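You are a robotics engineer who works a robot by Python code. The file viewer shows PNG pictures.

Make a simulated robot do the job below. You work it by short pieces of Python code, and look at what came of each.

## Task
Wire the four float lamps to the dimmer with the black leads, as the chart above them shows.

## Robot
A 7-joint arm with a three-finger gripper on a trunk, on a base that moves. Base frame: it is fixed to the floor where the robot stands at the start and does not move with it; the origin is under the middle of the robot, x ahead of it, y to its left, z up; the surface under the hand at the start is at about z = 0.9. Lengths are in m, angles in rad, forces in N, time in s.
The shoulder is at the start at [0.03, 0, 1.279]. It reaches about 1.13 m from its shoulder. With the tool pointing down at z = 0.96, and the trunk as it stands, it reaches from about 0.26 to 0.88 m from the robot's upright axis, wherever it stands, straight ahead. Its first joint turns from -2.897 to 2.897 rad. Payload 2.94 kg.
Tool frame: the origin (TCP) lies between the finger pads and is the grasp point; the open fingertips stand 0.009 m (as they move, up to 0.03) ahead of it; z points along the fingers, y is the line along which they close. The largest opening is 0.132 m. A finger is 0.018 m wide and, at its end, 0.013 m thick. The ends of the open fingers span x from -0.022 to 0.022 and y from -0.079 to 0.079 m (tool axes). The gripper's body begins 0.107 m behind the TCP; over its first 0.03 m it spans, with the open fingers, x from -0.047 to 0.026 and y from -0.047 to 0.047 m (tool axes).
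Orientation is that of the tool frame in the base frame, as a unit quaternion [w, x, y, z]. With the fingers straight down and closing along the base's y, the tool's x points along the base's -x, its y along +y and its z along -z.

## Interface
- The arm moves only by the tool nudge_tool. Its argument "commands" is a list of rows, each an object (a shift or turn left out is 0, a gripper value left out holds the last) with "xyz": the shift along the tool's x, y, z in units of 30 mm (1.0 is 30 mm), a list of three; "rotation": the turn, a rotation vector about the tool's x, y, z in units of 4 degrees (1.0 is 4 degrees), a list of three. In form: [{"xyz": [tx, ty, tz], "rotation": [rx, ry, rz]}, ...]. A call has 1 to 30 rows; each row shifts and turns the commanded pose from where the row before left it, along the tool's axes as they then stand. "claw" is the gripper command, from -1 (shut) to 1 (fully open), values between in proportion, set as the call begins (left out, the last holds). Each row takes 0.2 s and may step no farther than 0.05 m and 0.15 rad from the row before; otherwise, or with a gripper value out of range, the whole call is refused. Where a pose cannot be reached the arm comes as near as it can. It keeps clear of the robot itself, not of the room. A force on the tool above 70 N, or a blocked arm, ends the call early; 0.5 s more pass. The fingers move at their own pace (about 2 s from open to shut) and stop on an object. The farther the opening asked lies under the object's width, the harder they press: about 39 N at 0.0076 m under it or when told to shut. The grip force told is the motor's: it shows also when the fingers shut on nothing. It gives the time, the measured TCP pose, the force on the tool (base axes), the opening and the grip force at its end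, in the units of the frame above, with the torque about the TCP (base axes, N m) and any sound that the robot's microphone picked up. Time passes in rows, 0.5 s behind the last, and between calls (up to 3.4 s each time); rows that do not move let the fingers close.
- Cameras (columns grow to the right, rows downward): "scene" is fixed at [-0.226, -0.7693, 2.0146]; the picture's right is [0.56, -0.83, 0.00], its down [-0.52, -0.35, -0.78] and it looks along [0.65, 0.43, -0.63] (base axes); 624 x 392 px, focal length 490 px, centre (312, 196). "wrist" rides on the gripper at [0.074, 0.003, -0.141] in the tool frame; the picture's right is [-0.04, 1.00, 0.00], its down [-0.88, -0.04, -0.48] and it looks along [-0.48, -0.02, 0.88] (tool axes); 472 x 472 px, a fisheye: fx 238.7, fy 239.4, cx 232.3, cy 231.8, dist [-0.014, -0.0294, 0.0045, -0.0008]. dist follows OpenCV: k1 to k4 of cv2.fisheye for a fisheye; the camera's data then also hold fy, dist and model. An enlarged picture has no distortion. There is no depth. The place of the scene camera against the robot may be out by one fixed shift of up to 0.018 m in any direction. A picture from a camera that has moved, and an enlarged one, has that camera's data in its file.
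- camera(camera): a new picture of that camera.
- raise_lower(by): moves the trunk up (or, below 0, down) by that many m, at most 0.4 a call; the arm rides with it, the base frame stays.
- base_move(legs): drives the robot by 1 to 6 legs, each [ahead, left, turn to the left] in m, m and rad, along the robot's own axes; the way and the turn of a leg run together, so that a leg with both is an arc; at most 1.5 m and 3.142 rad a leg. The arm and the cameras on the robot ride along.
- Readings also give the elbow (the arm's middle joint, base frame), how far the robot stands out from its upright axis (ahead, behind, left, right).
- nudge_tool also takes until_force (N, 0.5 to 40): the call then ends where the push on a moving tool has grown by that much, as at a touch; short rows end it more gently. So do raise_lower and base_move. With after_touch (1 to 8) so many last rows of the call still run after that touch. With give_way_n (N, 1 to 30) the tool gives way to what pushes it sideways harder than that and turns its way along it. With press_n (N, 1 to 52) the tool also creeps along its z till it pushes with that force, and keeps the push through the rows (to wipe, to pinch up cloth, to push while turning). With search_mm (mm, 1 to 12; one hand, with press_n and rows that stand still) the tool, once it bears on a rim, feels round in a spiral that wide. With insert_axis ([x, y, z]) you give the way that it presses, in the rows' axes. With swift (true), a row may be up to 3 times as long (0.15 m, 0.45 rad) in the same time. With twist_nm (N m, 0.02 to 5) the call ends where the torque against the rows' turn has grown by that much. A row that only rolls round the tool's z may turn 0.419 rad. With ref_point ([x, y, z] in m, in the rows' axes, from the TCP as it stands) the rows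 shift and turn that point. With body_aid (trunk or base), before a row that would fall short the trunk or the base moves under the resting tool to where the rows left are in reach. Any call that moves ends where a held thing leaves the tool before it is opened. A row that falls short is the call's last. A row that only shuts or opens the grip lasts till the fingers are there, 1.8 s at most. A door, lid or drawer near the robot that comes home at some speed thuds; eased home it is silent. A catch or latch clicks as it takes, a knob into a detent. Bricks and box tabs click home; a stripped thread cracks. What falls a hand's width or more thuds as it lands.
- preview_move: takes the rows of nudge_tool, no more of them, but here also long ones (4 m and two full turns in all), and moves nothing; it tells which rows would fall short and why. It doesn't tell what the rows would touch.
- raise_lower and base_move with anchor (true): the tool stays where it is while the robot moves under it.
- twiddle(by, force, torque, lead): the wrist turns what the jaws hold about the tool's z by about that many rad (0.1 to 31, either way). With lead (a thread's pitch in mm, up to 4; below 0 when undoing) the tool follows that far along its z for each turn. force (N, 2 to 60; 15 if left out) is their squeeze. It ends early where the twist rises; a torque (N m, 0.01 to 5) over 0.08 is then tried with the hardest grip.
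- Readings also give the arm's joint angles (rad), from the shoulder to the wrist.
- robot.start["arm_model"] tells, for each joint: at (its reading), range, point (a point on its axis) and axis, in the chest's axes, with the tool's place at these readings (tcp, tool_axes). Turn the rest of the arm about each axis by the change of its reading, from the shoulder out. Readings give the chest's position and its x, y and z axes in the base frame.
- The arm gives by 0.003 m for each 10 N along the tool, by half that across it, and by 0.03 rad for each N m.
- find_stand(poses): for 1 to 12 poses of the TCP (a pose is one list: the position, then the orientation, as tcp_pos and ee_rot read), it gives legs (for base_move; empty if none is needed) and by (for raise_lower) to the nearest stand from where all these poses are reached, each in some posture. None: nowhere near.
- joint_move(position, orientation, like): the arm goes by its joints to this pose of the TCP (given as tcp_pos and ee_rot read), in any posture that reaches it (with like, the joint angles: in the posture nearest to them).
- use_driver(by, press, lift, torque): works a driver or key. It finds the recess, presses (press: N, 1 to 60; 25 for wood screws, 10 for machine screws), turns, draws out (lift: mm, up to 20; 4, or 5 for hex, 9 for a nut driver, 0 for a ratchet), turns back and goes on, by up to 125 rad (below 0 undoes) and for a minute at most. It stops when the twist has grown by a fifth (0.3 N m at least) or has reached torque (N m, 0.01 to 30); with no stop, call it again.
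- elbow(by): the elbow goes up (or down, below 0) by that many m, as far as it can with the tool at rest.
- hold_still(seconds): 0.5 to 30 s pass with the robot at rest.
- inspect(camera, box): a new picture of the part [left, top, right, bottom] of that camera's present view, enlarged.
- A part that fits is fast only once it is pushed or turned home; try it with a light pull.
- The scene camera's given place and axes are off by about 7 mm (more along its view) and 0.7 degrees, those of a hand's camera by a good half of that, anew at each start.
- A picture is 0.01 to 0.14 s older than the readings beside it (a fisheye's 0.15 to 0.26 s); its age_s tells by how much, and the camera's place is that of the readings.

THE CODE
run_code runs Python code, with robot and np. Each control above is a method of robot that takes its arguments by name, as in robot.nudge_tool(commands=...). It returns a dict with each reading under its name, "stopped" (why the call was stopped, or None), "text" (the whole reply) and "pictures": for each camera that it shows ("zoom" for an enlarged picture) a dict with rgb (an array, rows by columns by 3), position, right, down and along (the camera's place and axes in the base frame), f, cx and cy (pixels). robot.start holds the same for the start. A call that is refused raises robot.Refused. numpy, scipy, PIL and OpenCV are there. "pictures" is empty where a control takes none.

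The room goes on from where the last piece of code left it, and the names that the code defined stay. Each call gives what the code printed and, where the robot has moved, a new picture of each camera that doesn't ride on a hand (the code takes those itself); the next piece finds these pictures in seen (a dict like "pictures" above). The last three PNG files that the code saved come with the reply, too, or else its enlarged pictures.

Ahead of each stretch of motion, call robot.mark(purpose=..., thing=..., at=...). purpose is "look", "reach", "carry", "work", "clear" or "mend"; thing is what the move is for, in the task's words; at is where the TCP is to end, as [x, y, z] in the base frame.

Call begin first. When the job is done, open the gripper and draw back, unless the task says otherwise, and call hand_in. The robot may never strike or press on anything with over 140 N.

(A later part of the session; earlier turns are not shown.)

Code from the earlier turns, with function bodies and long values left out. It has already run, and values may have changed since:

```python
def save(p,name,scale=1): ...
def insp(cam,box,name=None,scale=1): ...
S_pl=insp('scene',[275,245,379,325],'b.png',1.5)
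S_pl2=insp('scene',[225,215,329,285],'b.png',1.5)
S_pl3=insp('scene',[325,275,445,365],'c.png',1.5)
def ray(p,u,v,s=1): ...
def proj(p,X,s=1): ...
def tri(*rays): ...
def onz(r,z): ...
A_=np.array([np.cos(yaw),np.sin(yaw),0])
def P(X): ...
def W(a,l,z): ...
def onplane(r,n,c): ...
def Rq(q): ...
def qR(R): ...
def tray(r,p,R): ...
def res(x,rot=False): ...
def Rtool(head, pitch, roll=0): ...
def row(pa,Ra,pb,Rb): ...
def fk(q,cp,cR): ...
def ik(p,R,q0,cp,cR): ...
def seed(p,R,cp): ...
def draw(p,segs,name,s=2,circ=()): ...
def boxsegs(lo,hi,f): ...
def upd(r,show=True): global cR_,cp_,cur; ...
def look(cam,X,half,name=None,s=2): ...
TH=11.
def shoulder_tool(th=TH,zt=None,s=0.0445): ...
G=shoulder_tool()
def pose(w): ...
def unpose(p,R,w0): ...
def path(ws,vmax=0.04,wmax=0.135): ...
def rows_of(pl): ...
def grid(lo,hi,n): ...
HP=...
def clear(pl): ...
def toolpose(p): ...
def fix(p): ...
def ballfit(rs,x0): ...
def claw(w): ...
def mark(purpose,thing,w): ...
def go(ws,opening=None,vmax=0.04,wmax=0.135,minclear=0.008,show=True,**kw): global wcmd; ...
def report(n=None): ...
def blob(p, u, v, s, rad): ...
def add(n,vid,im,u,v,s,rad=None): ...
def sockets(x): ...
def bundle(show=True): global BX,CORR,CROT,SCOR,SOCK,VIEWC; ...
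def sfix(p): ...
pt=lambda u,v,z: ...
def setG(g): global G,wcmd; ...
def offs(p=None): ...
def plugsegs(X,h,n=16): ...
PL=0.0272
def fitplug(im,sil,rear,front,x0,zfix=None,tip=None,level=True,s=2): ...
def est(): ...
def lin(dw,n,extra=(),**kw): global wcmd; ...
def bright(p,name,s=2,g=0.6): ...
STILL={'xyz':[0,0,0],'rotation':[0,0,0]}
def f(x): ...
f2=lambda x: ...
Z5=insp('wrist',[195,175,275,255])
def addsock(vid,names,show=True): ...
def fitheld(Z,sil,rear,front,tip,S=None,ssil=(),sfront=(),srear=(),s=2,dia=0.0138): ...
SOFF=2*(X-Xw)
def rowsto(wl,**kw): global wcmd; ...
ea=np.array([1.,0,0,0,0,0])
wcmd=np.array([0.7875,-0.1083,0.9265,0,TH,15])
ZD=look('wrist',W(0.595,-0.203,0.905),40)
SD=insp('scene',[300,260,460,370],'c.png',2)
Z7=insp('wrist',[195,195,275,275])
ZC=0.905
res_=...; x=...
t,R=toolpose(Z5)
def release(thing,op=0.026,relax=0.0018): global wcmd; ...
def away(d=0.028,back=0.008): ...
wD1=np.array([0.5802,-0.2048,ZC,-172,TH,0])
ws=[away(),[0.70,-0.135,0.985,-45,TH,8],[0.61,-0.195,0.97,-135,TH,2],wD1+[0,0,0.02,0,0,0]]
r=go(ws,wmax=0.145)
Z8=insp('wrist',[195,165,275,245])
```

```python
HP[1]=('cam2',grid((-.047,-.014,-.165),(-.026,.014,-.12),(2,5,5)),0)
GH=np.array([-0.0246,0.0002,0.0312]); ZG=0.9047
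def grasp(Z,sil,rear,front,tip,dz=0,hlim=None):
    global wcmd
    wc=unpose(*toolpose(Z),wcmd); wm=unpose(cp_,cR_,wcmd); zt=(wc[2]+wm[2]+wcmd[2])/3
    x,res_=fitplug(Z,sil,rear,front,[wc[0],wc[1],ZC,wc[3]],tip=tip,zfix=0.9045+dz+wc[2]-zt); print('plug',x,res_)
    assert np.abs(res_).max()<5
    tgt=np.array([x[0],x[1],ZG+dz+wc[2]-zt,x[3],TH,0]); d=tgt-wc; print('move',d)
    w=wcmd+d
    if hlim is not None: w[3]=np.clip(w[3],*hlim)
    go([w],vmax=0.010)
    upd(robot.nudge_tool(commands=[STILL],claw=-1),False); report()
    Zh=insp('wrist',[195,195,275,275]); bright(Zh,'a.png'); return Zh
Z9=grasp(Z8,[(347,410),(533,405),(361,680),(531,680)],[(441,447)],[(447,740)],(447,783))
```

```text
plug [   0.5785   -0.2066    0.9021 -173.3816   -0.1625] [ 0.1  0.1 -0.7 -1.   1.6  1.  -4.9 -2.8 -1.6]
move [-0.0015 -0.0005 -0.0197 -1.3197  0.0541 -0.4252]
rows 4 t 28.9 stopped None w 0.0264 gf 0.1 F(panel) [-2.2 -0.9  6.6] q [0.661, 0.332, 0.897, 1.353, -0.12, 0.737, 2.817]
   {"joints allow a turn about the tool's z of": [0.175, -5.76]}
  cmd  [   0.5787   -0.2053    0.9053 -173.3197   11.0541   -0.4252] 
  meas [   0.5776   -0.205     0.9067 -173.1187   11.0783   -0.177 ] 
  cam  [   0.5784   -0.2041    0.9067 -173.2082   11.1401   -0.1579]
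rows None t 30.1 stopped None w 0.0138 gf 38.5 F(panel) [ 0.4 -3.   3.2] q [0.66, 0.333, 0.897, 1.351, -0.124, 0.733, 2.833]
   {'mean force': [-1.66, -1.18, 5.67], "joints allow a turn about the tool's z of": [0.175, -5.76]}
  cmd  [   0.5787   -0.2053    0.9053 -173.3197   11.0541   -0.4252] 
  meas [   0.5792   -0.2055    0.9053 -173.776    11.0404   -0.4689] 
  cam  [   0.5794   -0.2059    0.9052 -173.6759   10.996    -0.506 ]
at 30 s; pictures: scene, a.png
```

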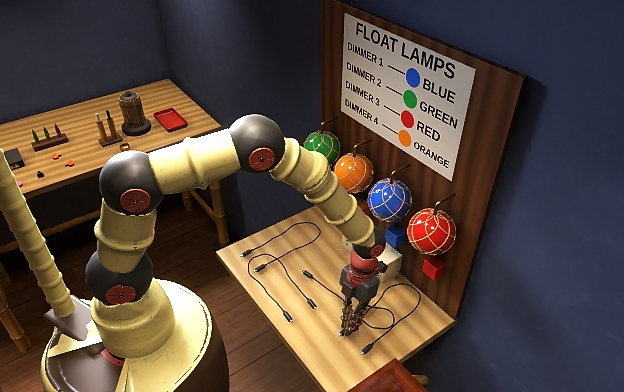

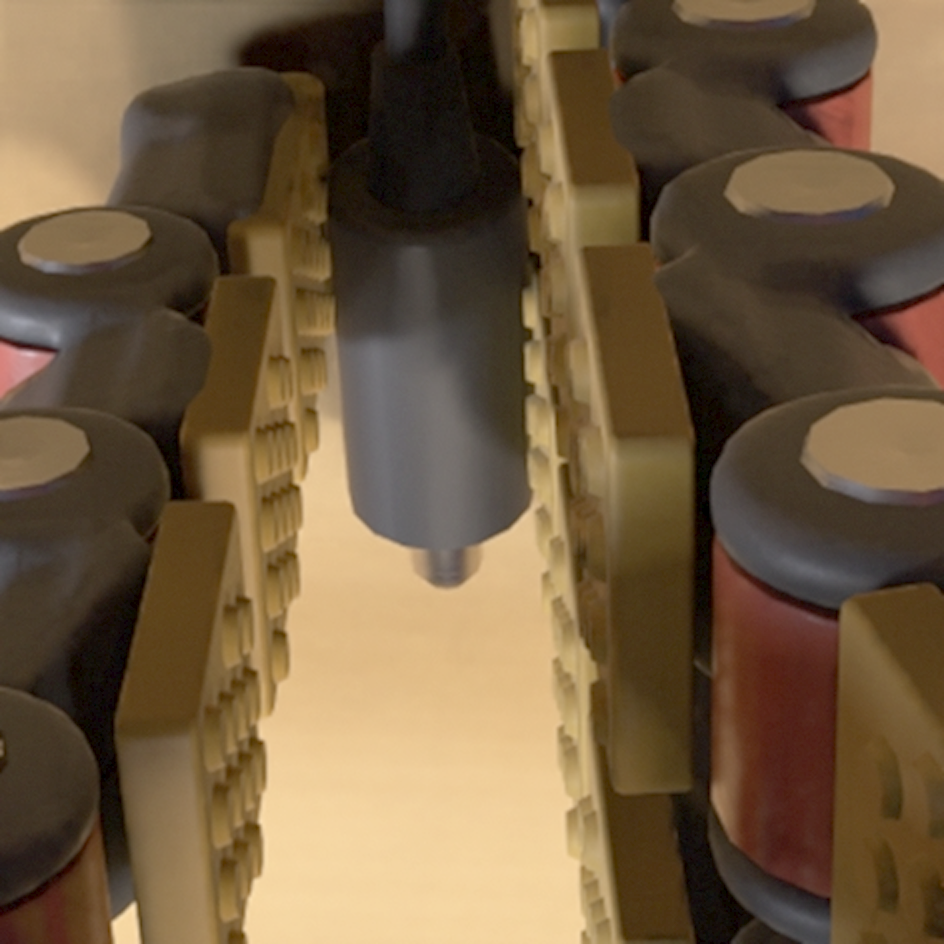

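```python
ZG=0.9052
s3=-0.0601
ws=[[0.582,-0.208,0.94,-165,TH,0],[0.635,-0.215,0.99,-95,TH,0],[0.705,-0.11,0.985,-22,TH,2],[0.752,s3,0.938,-1,TH,4],[0.774,s3,0.9265,0,TH,4]]
print(clear(path([wcmd]+ws)),clear([pose([0.792,s3,0.926,0,10,4])]))
mark('carry','second black lead to dimmer 3',ws[-1])
r=go(ws,vmax=0.035,wmax=0.14)
def views(X=None):
    Z=insp('wrist',[195,195,275,275]); bright(Z,'a.png')
    S=look('scene',W(*wcmd[:3]) if X is None else X,22); bright(S,'b.png')
    save(robot.camera(camera='wrist')['pictures']['wrist'],'c.png',2)
    return Z,S
Z10,S10=views()
```

```text
[((0.027, 'fing', 25), 'dimmer'), ((0.033, 'wrist', 25), 'ball'), ((0.044, 'fing', 0), 'table')] [((0.008, 'fing', 0), 'dimmer'), ((0.015, 'wrist', 0), 'ball'), ((0.048, 'cam2', 0), 'blue')]
rows 25 t 35.5 stopped None w 0.0138 gf 39.1 F(panel) [-0.1 -0.4  0.5] q [0.38, 0.386, 0.737, 1.452, -0.168, 0.374, 0.126]
   {"joints allow a turn about the tool's z of": [2.793, -3.142]}
  cmd  [ 0.774  -0.0601  0.9265  0.     11.      4.    ] 
  meas [ 0.7746 -0.0587  0.9281 -0.1519 10.9759  3.8386] 
  cam  [ 0.7741 -0.059   0.9252 -0.0362 11.0018  3.8956]
at 36 s; pictures: scene, a.png, b.png, c.png
```

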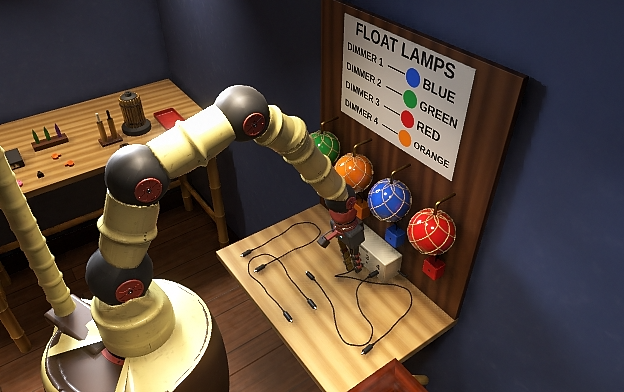

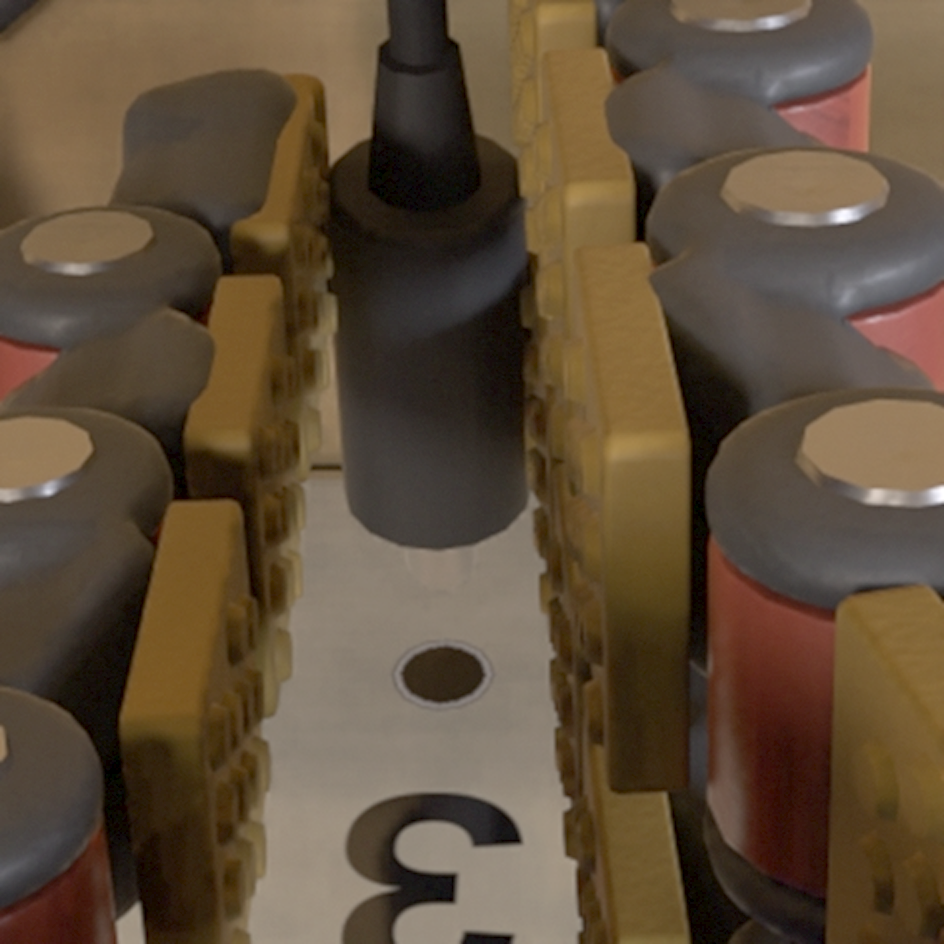

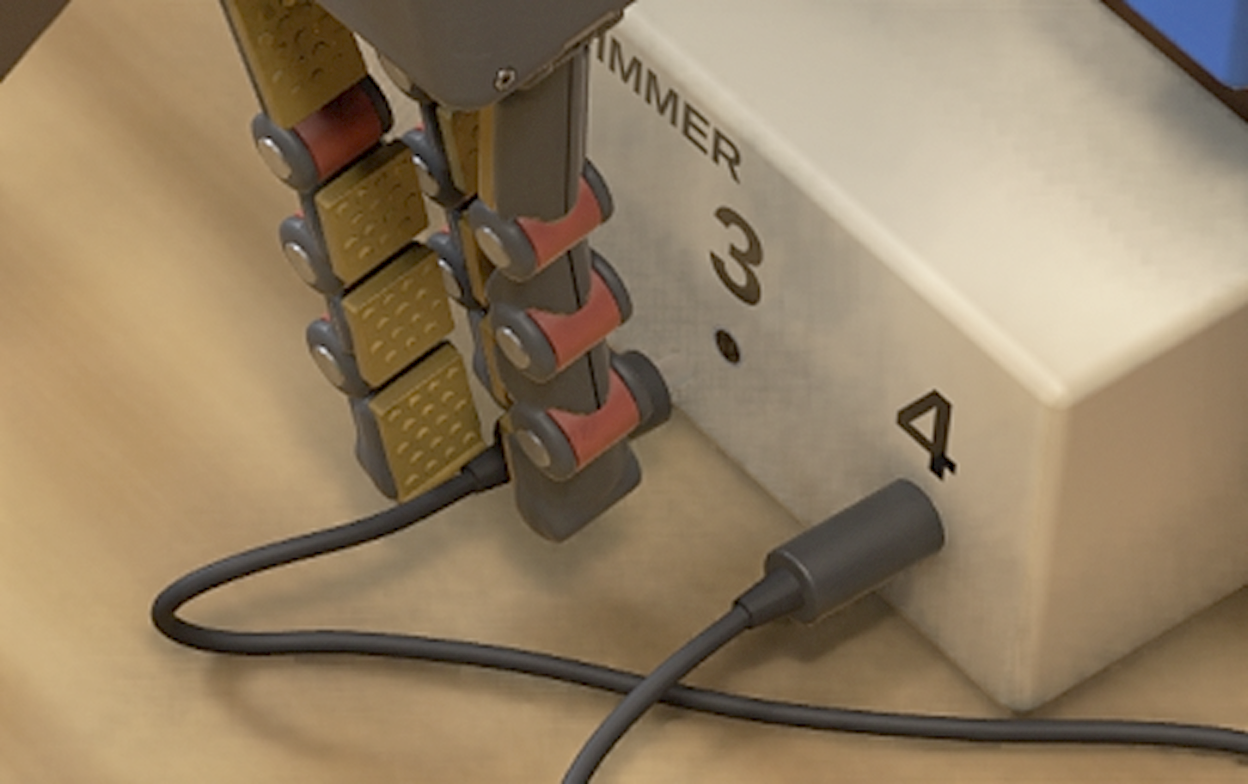

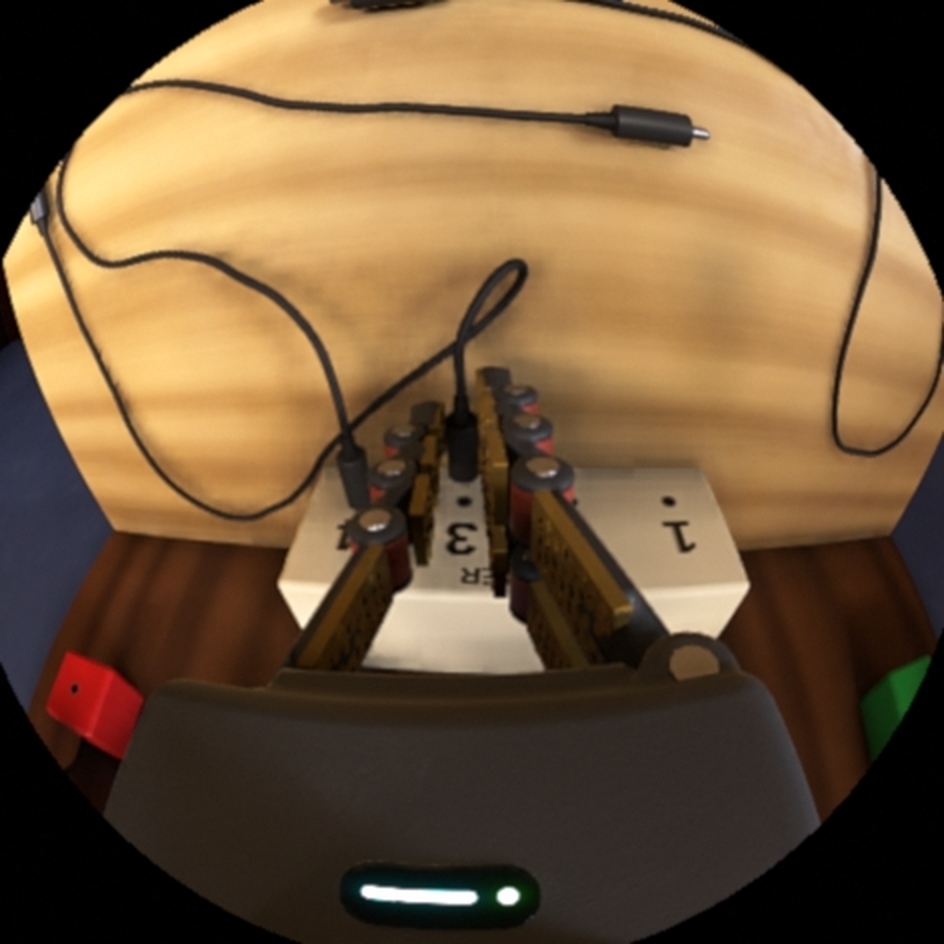

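```python
def align(Z,hole,sil,rear,front,tip,S=None,shole=None,ssil=(),sfront=(),aface=None):
    global SOFF
    (u,v),ar=blob(Z,*hole,2,62); rw=ray(fix(Z),u,v,2); print('hole',u,v,ar)
    t,R=toolpose(Z)
    if S is not None:
        (u,v),ar=blob(S,*shole,2,26); rs=ray(sfix(S),u,v,2); X,e=tri(rw,rs); Xw=rw[0]+rw[1]*((X-rw[0])@rw[1]); SOFF=2*(X-Xw); print('scene hole',u,v,SOFF)
    else: Xw=onplane(rw,A_,aface)
    x,res_=fitheld(Z,sil,rear,front,tip,S if len(sfront) else None,ssil,sfront,dia=0.0136)
    print('socket',P(Xw),'\nplug',x,res_,'\nheld',R.T@(W(*x[:3])-t),'\ndiff',P(Xw)-x[:3],'diff by G',P(Xw-t-R@G))
    return P(Xw),x
sk,x=align(Z10,(443,674),[(329,195),(521,185),(346,490),(531,490)],[(427,245),(370,139),(480,139)],[(440,549)],None,S10,(728,346),[(655,428)],[(638,352),(658,372),(670,400)])
```

```text
hole 443.26666666666665 674.7530054644809 915
scene hole 727.6619718309859 346.71830985915494 [-0.0012 -0.     -0.001 ]
socket [ 0.7924 -0.0596  0.9261] 
plug [ 0.7748 -0.0592  0.9249 -0.3069 -0.1599] [-3.8 -2.5  0.5 -0.5  0.3  2.4 -0.8 -4.5 -5.2  6.8  4.7  0.8 -0.1] 
held [-0.0253 -0.0001  0.0317] 
diff [ 0.0176 -0.0004  0.0013] diff by G [ 0.0184 -0.0007  0.001 ]
at 36 s; pictures: none, as the robot has not moved
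```

```python
def insert(d,thing,dhead=0,dpitch=0,over=0.0075,pull=0.0026):
    global wcmd
    tg=wcmd+np.r_[d,dhead,dpitch,0]
    mark('work',thing,tg)
    ds=[-(d[0]+0.012)/2]+list(np.arange(-0.012,over-0.001,0.002))+[over]
    r=rowsto([tg+ea*x for x in ds],until_force=19)
    if r['stopped'] is None and 'snap' in str(r.get('heard')):
        r=lin([-over-pull,0,0],2,extra=[STILL]*2); print('pull',P(np.array(r['mean force'])))
    Z=insp('wrist',[195,195,275,275]); bright(Z,'a.png',1)
    S=look('scene',W(*tg[:3]),22); bright(S,'b.png',1)
    return tg
tg=insert([0.0176,-0.0004,0.0011],'second black lead into dimmer 3')
ST=insp('scene',[215,190,465,370],'c.png',2.5)
```

```text
rows 12 t 38.9 stopped None w 0.0136 gf 38.6 F(panel) [-15.6  -1.6   2.5] q [0.379, 0.445, 0.705, 1.388, -0.155, 0.429, 0.113]
   {"joints allow a turn about the tool's z of": [2.793, -3.142], 'heard': 'snap'}
  cmd  [ 0.7991 -0.0605  0.9276  0.     11.      4.    ] 
  meas [ 0.7924 -0.0609  0.9263 -0.1048 10.0449  3.8915] 
  cam  [ 0.7922 -0.0602  0.9254 -0.0948 10.0824  4.038 ]
rows 2 t 39.7 stopped None w 0.0136 gf 39.4 F(panel) [ 3.  -0.  -4.2] q [0.382, 0.421, 0.717, 1.412, -0.157, 0.396, 0.112]
   {'mean force': [2.44, -0.75, -2.91], "joints allow a turn about the tool's z of": [2.793, -3.142]}
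  cmd  [ 0.789  -0.0605  0.9276  0.     11.      4.    ] 
  meas [ 0.7925 -0.061   0.9264 -0.0396 10.9741  3.8501] 
  cam  [ 0.7918 -0.0603  0.9241 -0.0097 10.9538  3.8229]
pull [ 2.5479  0.1564 -2.91  ]
at 40 s; pictures: scene, a.png, b.png, c.png
```

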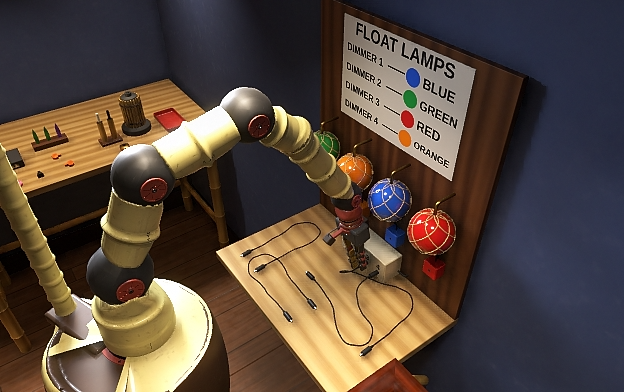

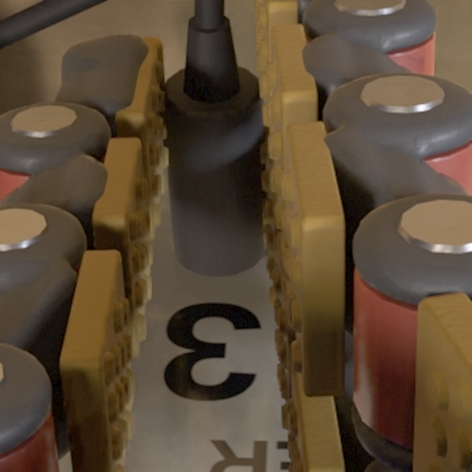

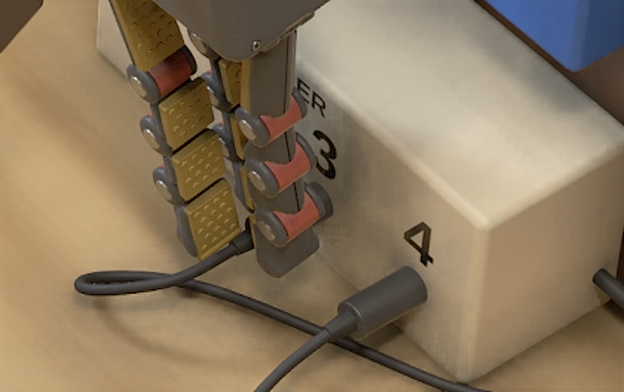

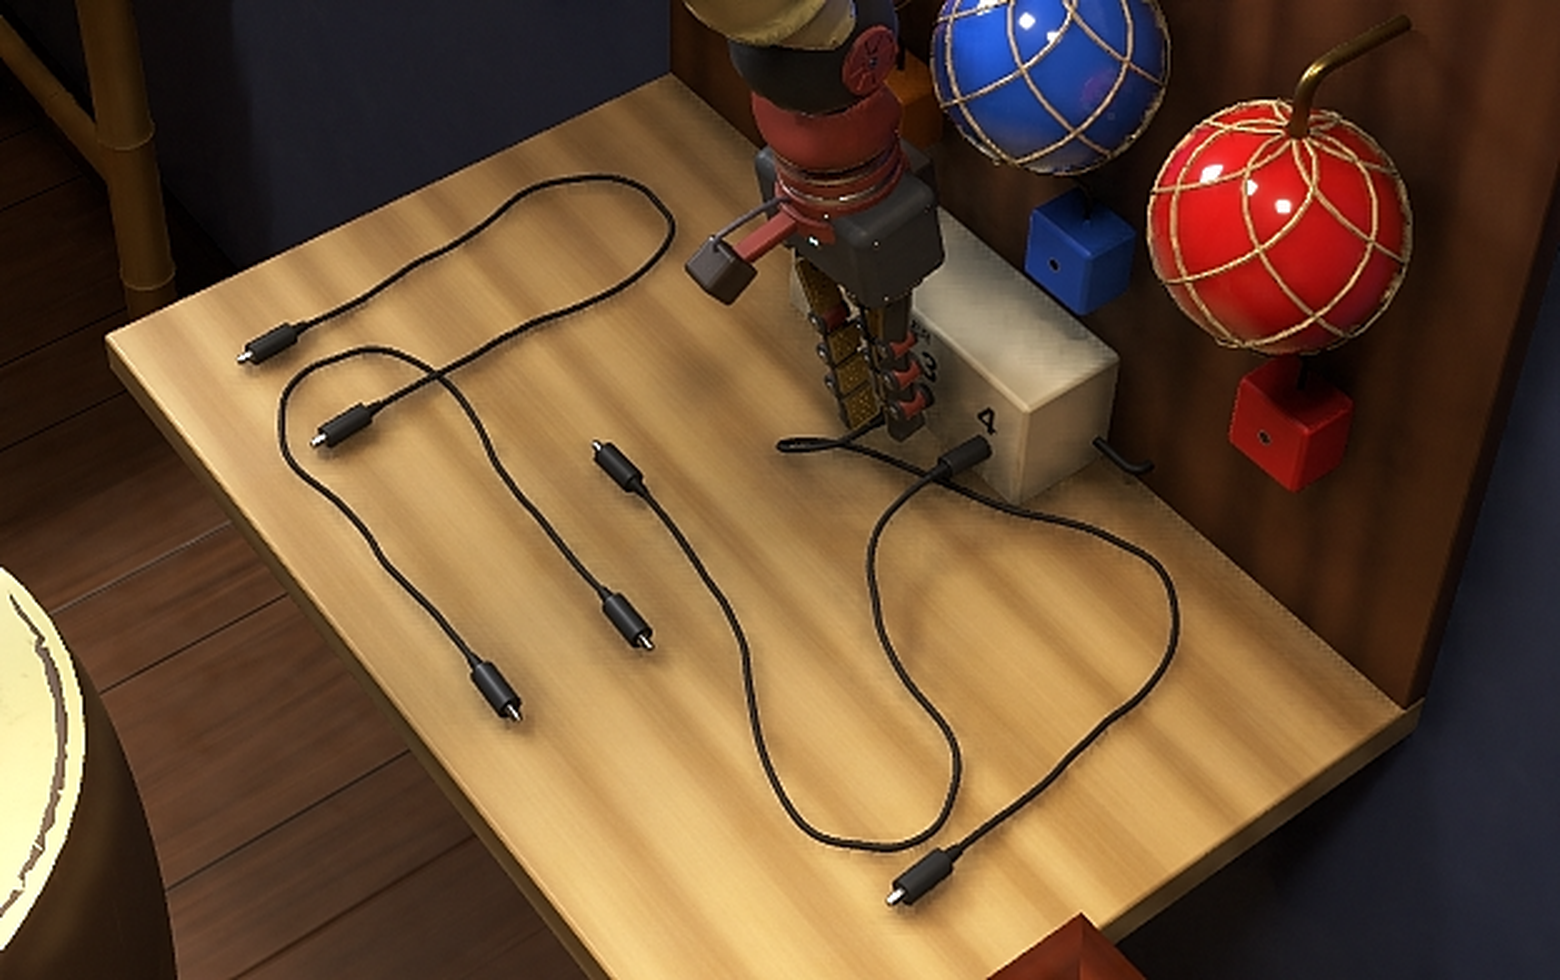

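```python
def plugscene(S,tip,rear,s,z=0.9035):
    a,b=[P(onz(ray(sfix(S),u,v,s),z)) for u,v in (tip,rear)]; d=(a-b)/np.linalg.norm(a-b)
    return np.r_[((a-0.0102*d)+(b+PL*d))[:2]/2,ZC,np.degrees(np.arctan2(d[1],d[0])),TH,0]
wA1=plugscene(S_pl2,(275,478),(362,426),1.5); wA1[3]%=360; print(wA1)
print(plugscene(S_pl3,(167,398),(231,343),1.5))
wA1[3]-=2
ws=[away(),[0.705,-0.02,0.985,45,TH,2],[0.56,0.11,0.965,148,TH,0],wA1+[0,0,0.02,0,0,0]]
pl=path([wcmd]+ws,wmax=0.145); print(len(pl),clear(pl),robot.preview_move(commands=rows_of(pl+[pose(wA1+[0,0,0,1.5,0,0])]))['text'])
release('second black lead in dimmer 3',op=0.025,relax=0.0012)
ws[0]=away()
mark('reach','third black lead',wA1)
r=go(ws,wmax=0.145)
Z11=insp('wrist',[195,165,275,245]); bright(Z11,'a.png')
```

```text
[  0.5136   0.1264   0.905  185.0746  11.       0.    ]
[   0.5813   -0.2045    0.905  -171.5291   11.        0.    ]
26 [((0.012, 'fing', 0), 'dimmer'), ((0.021, 'flange', 0), 'ball'), ((0.053, 'cam2', 0), 'blue')] every row is in reach
rows 1 t 40.8 stopped None w 0.0245 gf 0.2 F(panel) [ 0.3 -0.3  0.4] q [0.382, 0.422, 0.716, 1.412, -0.155, 0.4, 0.108]
   {'mean force': [0.03, -0.11, -0.29], "joints allow a turn about the tool's z of": [2.793, -3.142]}
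  cmd  [ 0.7902 -0.0605  0.9276  0.     11.      4.    ] 
  meas [ 0.7912 -0.0605  0.9271 -0.0396 10.9741  3.8501] 
  cam  [ 0.7913 -0.0607  0.9259  0.0305 10.9364  3.8146]
rows 25 t 46.8 stopped None w 0.0245 gf 0.0 F(panel) [ 0.7 -0.7  0. ] q [0.028, 0.183, 0.911, 1.557, 0.086, 0.67, -2.932]
   {"joints allow a turn about the tool's z of": [5.934, 0.0]}
  cmd  [  0.5136   0.1264   0.925  183.0746  11.       0.    ] 
  meas [  0.5126   0.1279   0.9278 182.9323  11.0155  -0.0869] 
  cam  [  0.5127   0.1276   0.9264 182.8621  11.0006  -0.0882]
at 47 s; pictures: scene, a.png
```

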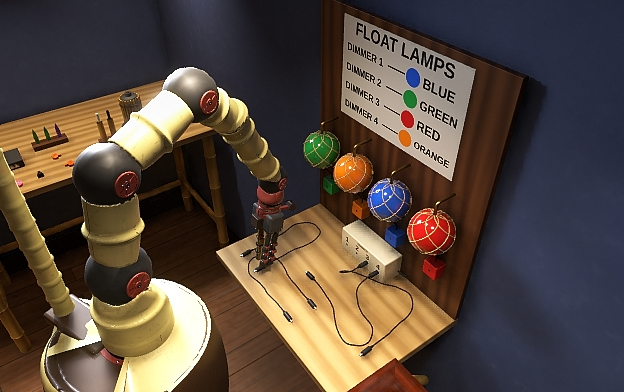

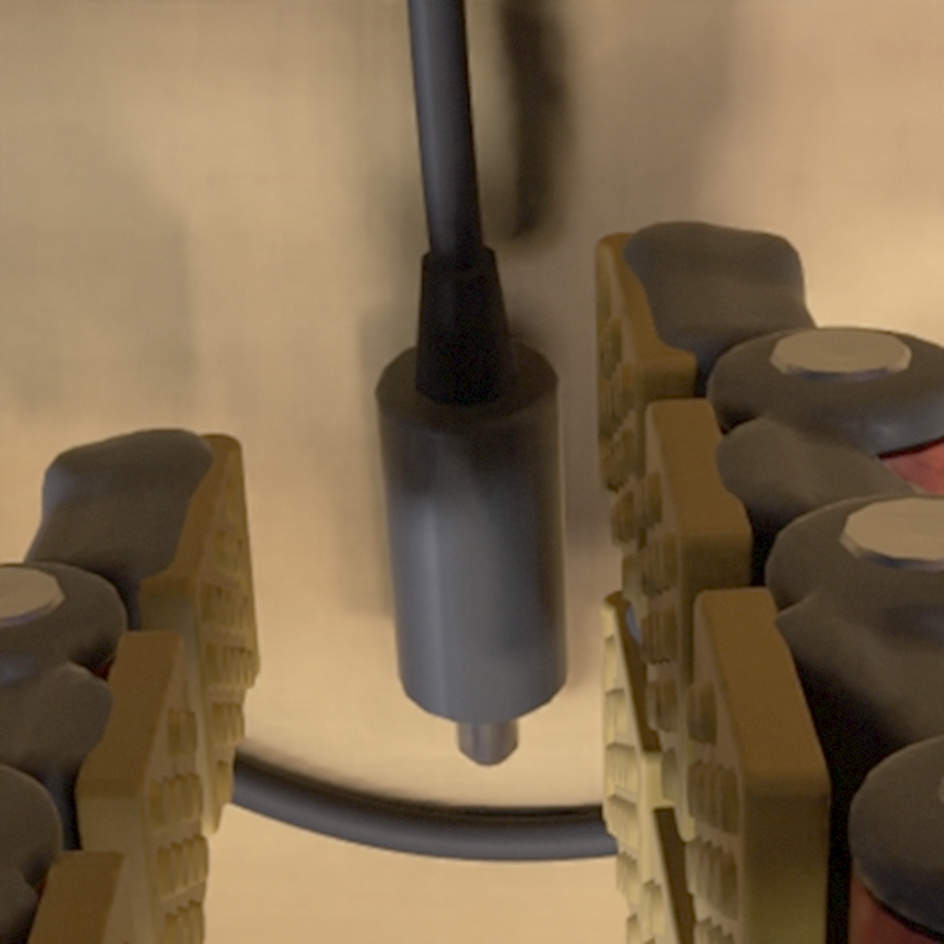

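```python
Z12=grasp(Z11,[(376,400),(559,390),(399,665),(567,660)],[(468,431)],[(484,721)],None,hlim=(170,184.6))
```

```text
plug [  0.5113   0.124    0.9032 183.6499  -0.073 ] [-0.4 -0.4 -1.2 -1.2  1.5 -1.9 -2.6 -0.7]
move [-0.0013 -0.0036 -0.0212  0.7877 -0.0006  0.0882]
rows 5 t 48.2 stopped None w 0.0245 gf 0.1 F(panel) [ 1.1 -0.2  0.9] q [0.035, 0.211, 0.932, 1.546, 0.093, 0.628, -2.955]
   {"joints allow a turn about the tool's z of": [5.934, 0.0]}
  cmd  [  0.5122   0.1228   0.9038 183.8623  10.9994   0.0882] 
  meas [  0.5113   0.125    0.9062 183.3465  10.7353   0.3463] 
  cam  [  0.5108   0.1238   0.9053 183.3884  10.6659   0.3465]
rows None t 49.8 stopped None w 0.0135 gf 38.1 F(panel) [ 0.6 -0.5  0.3] q [0.033, 0.213, 0.932, 1.546, 0.091, 0.628, -2.953]
   {'mean force': [-0.35, -0.11, 1.03], "joints allow a turn about the tool's z of": [5.934, 0.0]}
  cmd  [  0.5122   0.1228   0.9038 183.8623  10.9994   0.0882] 
  meas [  0.5114   0.1251   0.9057 183.3571  10.7182   0.2335] 
  cam  [  0.5119   0.1243   0.9041 183.4217  10.6356   0.2167]
at 50 s; pictures: scene, a.png
```

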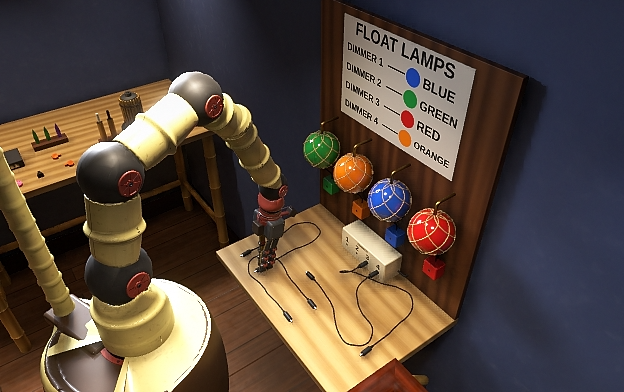

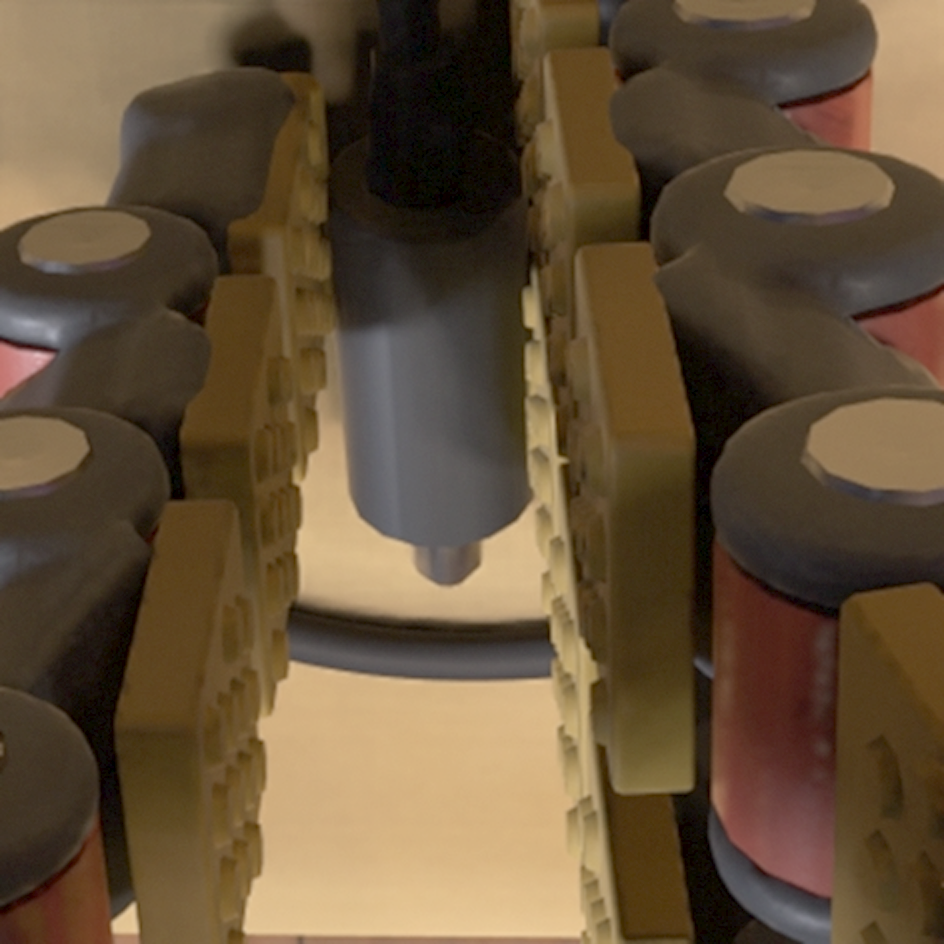

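```python
wcmd=wcmd+[-0.0007,0.0014,0.0012,0,0,0]
s2=-0.012
ws=[[0.515,0.127,0.94,177,TH,0],[0.62,0.14,1.0,97,TH,0],[0.715,0.04,0.985,22,TH,-2],[0.760,s2,0.942,1,TH,-4],[0.774,s2,0.9262,0,TH,-4]]
print(clear(path([wcmd]+ws)),clear([pose([0.792,s2,0.926,0,10,-4])]))
mark('carry','third black lead to dimmer 2',ws[-1])
r=go(ws,vmax=0.035,wmax=0.14)
Z13,S13=views()
```

```text
[((0.027, 'fing', 27), 'dimmer'), ((0.035, 'wrist', 27), 'ball'), ((0.044, 'fing', 0), 'table')] [((0.008, 'fing', 0), 'dimmer'), ((0.016, 'wrist', 0), 'ball'), ((0.047, 'cam2', 0), 'orange')]
rows 26 t 56.2 stopped None w 0.0135 gf 39.0 F(panel) [0.5 0.2 0.5] q [0.367, 0.412, 0.695, 1.482, 0.194, 0.361, -0.171]
   {"joints allow a turn about the tool's z of": [3.142, -2.793]}
  cmd  [ 0.774  -0.012   0.9262  0.     11.     -4.    ] 
  meas [ 0.7753 -0.0127  0.9263 -0.3401 11.0879 -3.8105] 
  cam  [ 0.7746 -0.014   0.9258 -0.188  11.0622 -3.8375]
at 56 s; pictures: scene, a.png, b.png, c.png
```

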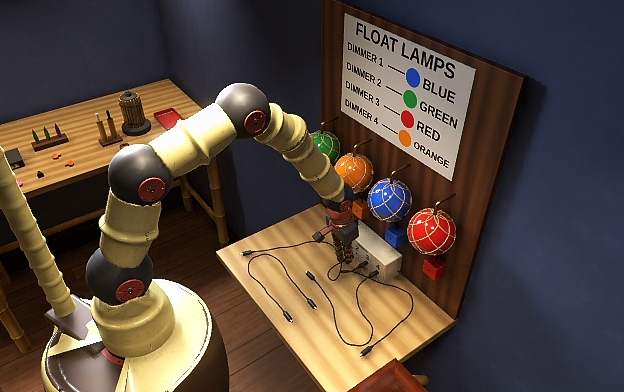

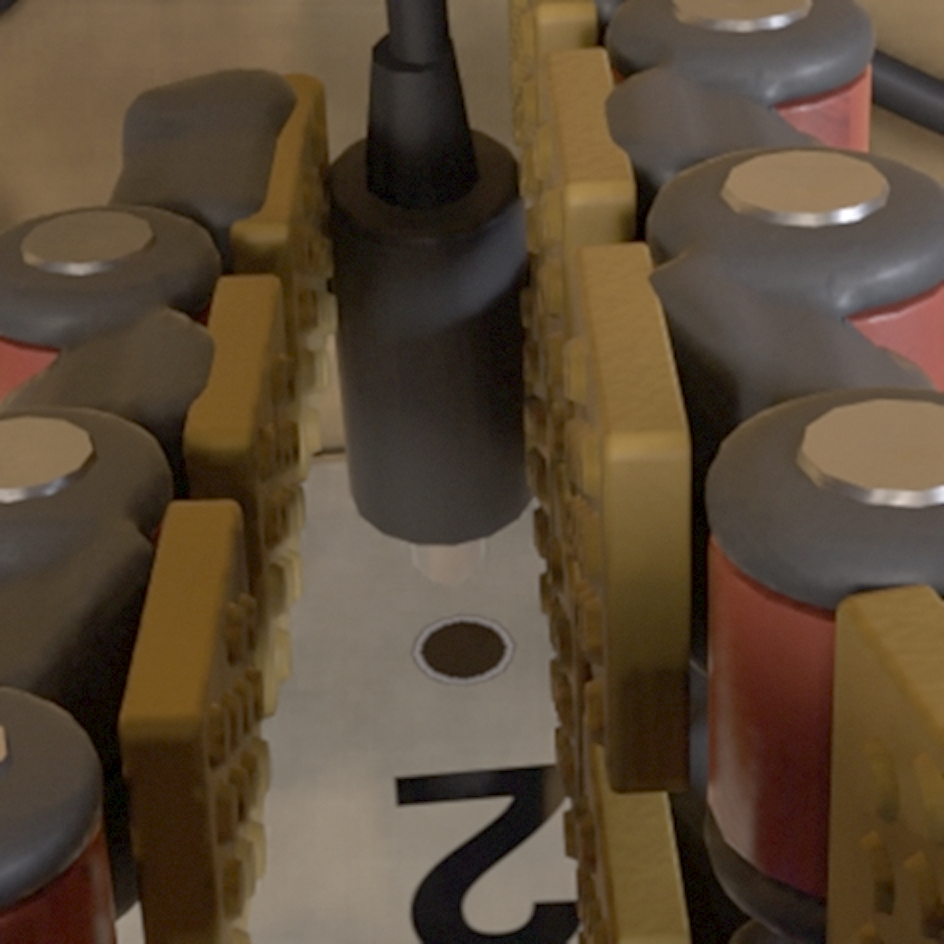

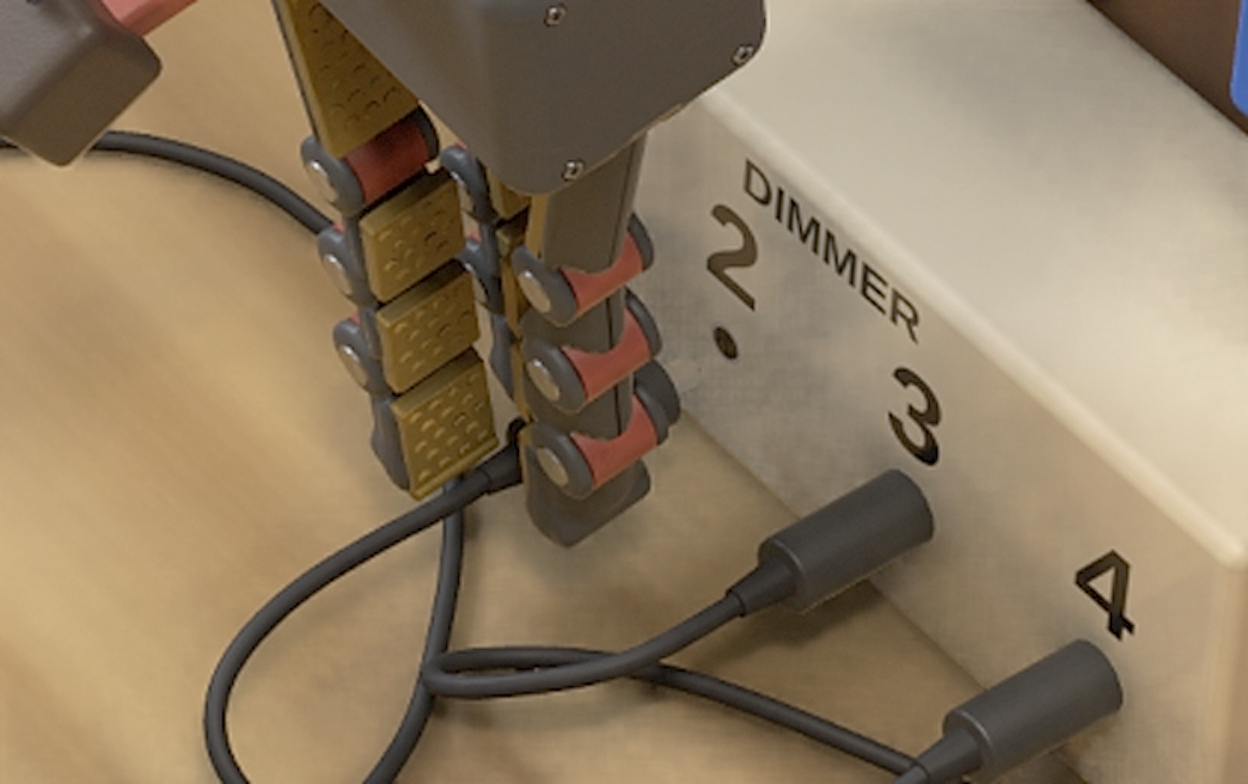

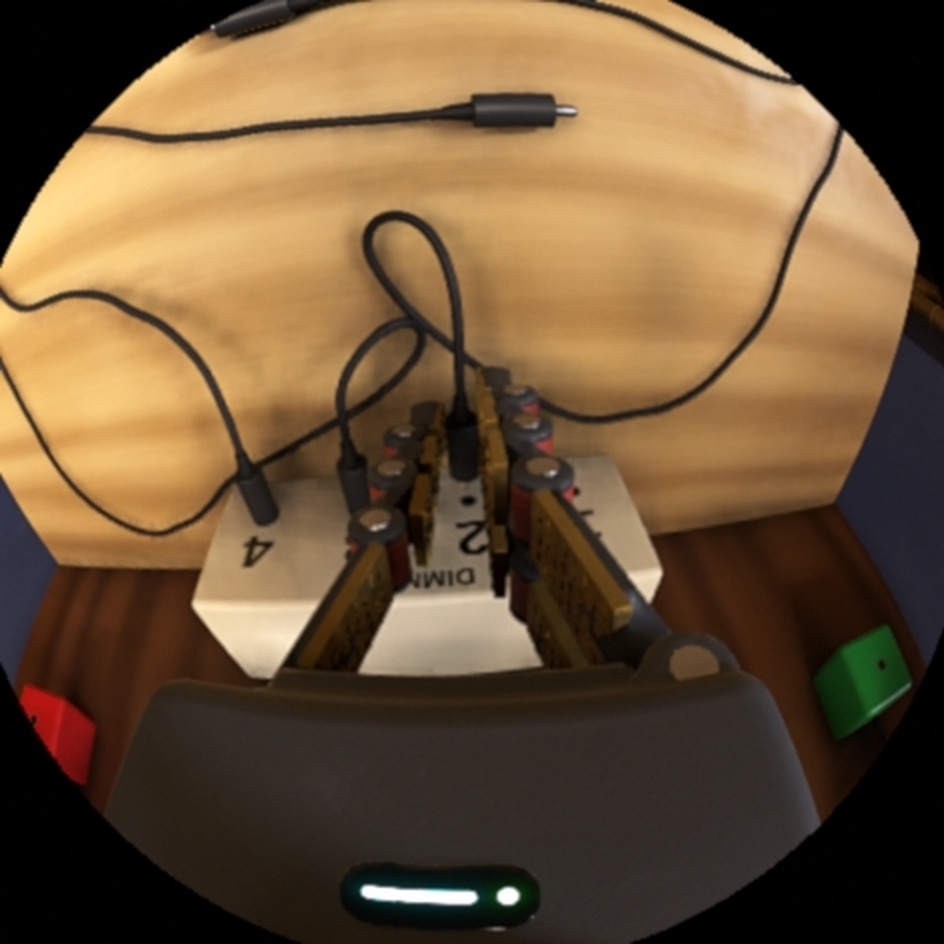

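```python
sk,x=align(Z13,(463,650),[(329,190),(521,180),(350,485),(534,485)],[(427,241),(370,135),(480,133)],[(444,545)],(448,587),S13,(726,342),[],[(660,365),(674,385),(680,410)])
add('d3',10,Z10,443.3,674.8,2); add('d2',13,Z13,*blob(Z13,463,650,2,62)[0],2)
o_=addsock(13,['green']); save(o_['green'][0],'a.png')
```

```text
hole 463.72805139186295 650.0299785867238 934
scene hole 725.6764705882352 343.38235294117646 [-0.0001 -0.     -0.0001]
socket [ 0.7905 -0.0131  0.9267] 
plug [ 0.7743 -0.014   0.9255  0.031  -1.943 ] [-3.9 -3.4 -0.4 -0.6 -1.5 -1.3 -3.   0.3 -1.1 -1.7 -1.4 -1.4 -0.6] 
held [-0.0243  0.0002  0.0314] 
diff [0.0162 0.0008 0.0012] diff by G [0.0159 0.0008 0.001 ]
green 127 [ 0.     -0.002   0.0004]
at 56 s; pictures: a.png
```

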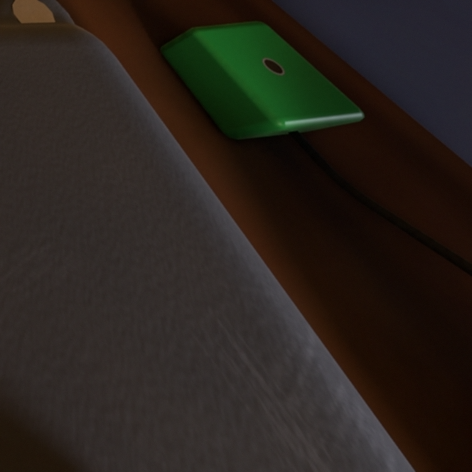

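```python
tg=insert([0.0164,0.0008,0.0010],'third black lead into dimmer 2',dpitch=1.0)
ST=insp('scene',[215,190,465,370],'c.png',2.5)
```

```text
rows 12 t 58.8 stopped None w 0.0135 gf 39.0 F(panel) [-15.2  -3.8   3.2] q [0.365, 0.452, 0.674, 1.435, 0.187, 0.387, -0.161]
   {"joints allow a turn about the tool's z of": [3.142, -2.793], 'heard': 'snap'}
  cmd  [ 0.7979 -0.0112  0.9272  0.     12.     -4.    ] 
  meas [ 0.7923 -0.0115  0.9265 -0.1953 11.2779 -4.065 ] 
  cam  [ 0.792  -0.0107  0.9254 -0.2205 11.3268 -4.0341]
rows 2 t 59.7 stopped None w 0.0135 gf 39.0 F(panel) [ 3.9 -2.8 -2.6] q [0.365, 0.431, 0.686, 1.456, 0.195, 0.358, -0.168]
   {'mean force': [0.28, -3.54, -0.99], "joints allow a turn about the tool's z of": [3.142, -2.793]}
  cmd  [ 0.7878 -0.0112  0.9272  0.     12.     -4.    ] 
  meas [ 0.7911 -0.0127  0.9272 -0.1947 12.1157 -3.9879] 
  cam  [ 0.7909 -0.0124  0.9257 -0.3364 12.097  -3.9979]
pull [ 1.5076 -3.2151 -0.99  ]
at 60 s; pictures: scene, a.png, b.png, c.png
```

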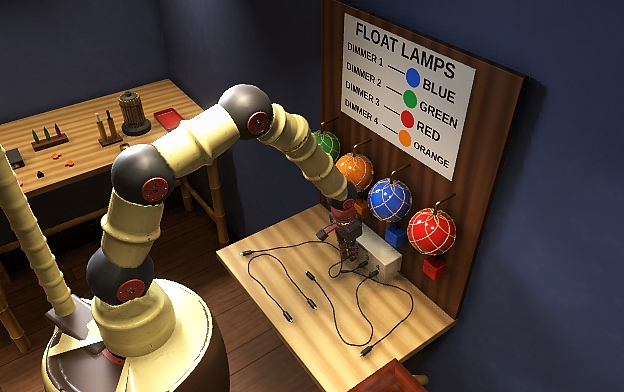

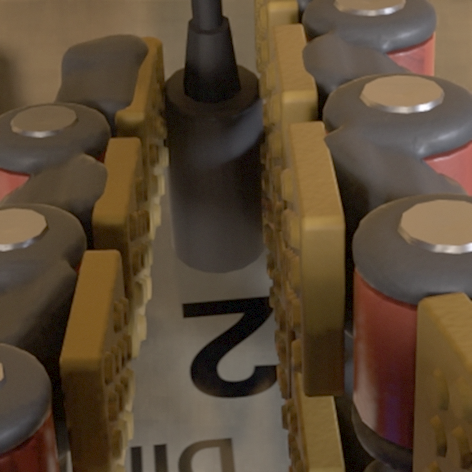

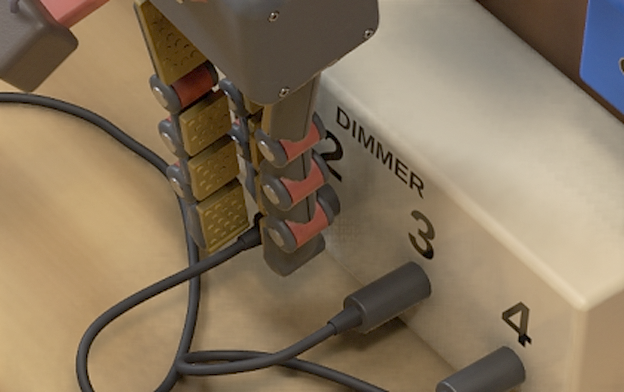

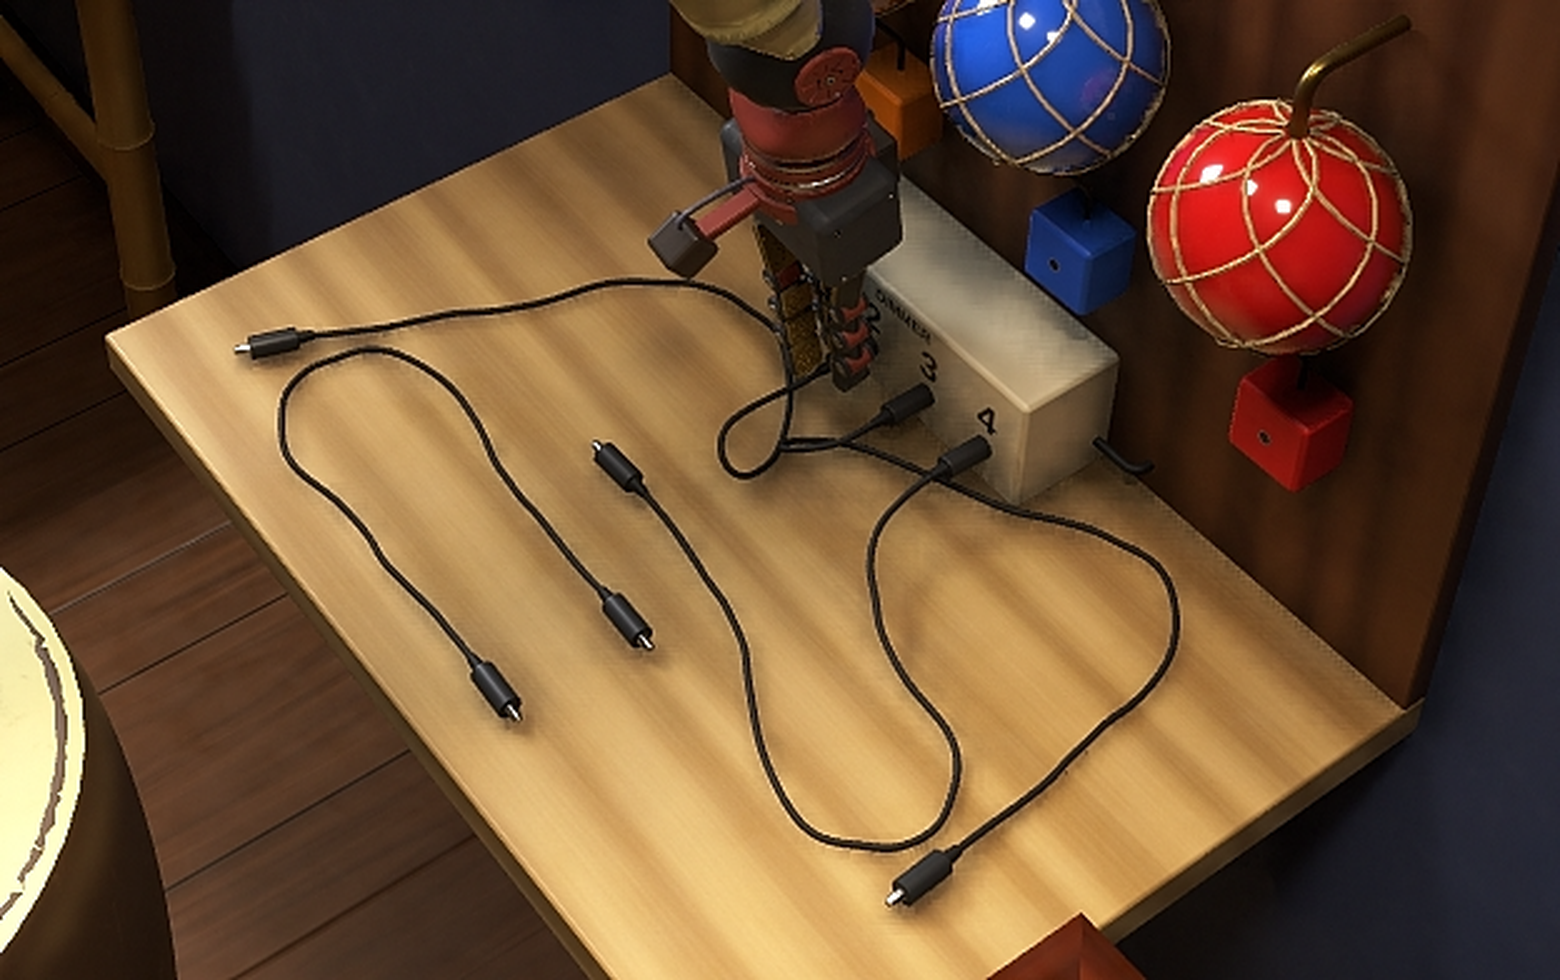

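```python
wB2=plugscene(S_pl,(391,472),(338,408),1.5); print(wB2)
release('third black lead in dimmer 2',op=0.025,relax=0.001)
ws=[away(),[0.70,-0.035,0.98,-25,TH,-2],[0.60,-0.085,0.955,-80,TH,0],wB2+[0,0,0.02,0,0,0]]
mark('reach','fourth black lead',wB2)
r=go(ws)
Z14=insp('wrist',[195,165,275,245]); bright(Z14,'a.png')
```

```text
[  0.5744  -0.0894   0.905  -92.1991  11.       0.    ]
rows 1 t 60.8 stopped None w 0.0245 gf 0.1 F(panel) [-0.   0.6  0.9] q [0.363, 0.429, 0.686, 1.456, 0.197, 0.358, -0.169]
   {'mean force': [0.22, -0.43, 0.02], "joints allow a turn about the tool's z of": [3.142, -2.793]}
  cmd  [ 0.7888 -0.0112  0.9272  0.     12.     -4.    ] 
  meas [ 0.7895 -0.0111  0.9277 -0.1947 12.1157 -3.9879] 
  cam  [ 0.7891 -0.0113  0.9257 -0.4257 12.1195 -4.0364]
rows 15 t 64.5 stopped None w 0.0245 gf 0.0 F(panel) [0.8 0.8 1. ] q [0.318, 0.099, 0.948, 1.663, -0.419, 0.478, 2.028]
   {"joints allow a turn about the tool's z of": [1.047, -5.236]}
  cmd  [  0.5744  -0.0894   0.925  -92.1991  11.       0.    ] 
  meas [  0.575   -0.0896   0.9283 -92.1691  10.8233  -0.1099] 
  cam  [  0.5755  -0.0906   0.9274 -92.1872  10.8732   0.0066]
at 64 s; pictures: scene, a.png
```

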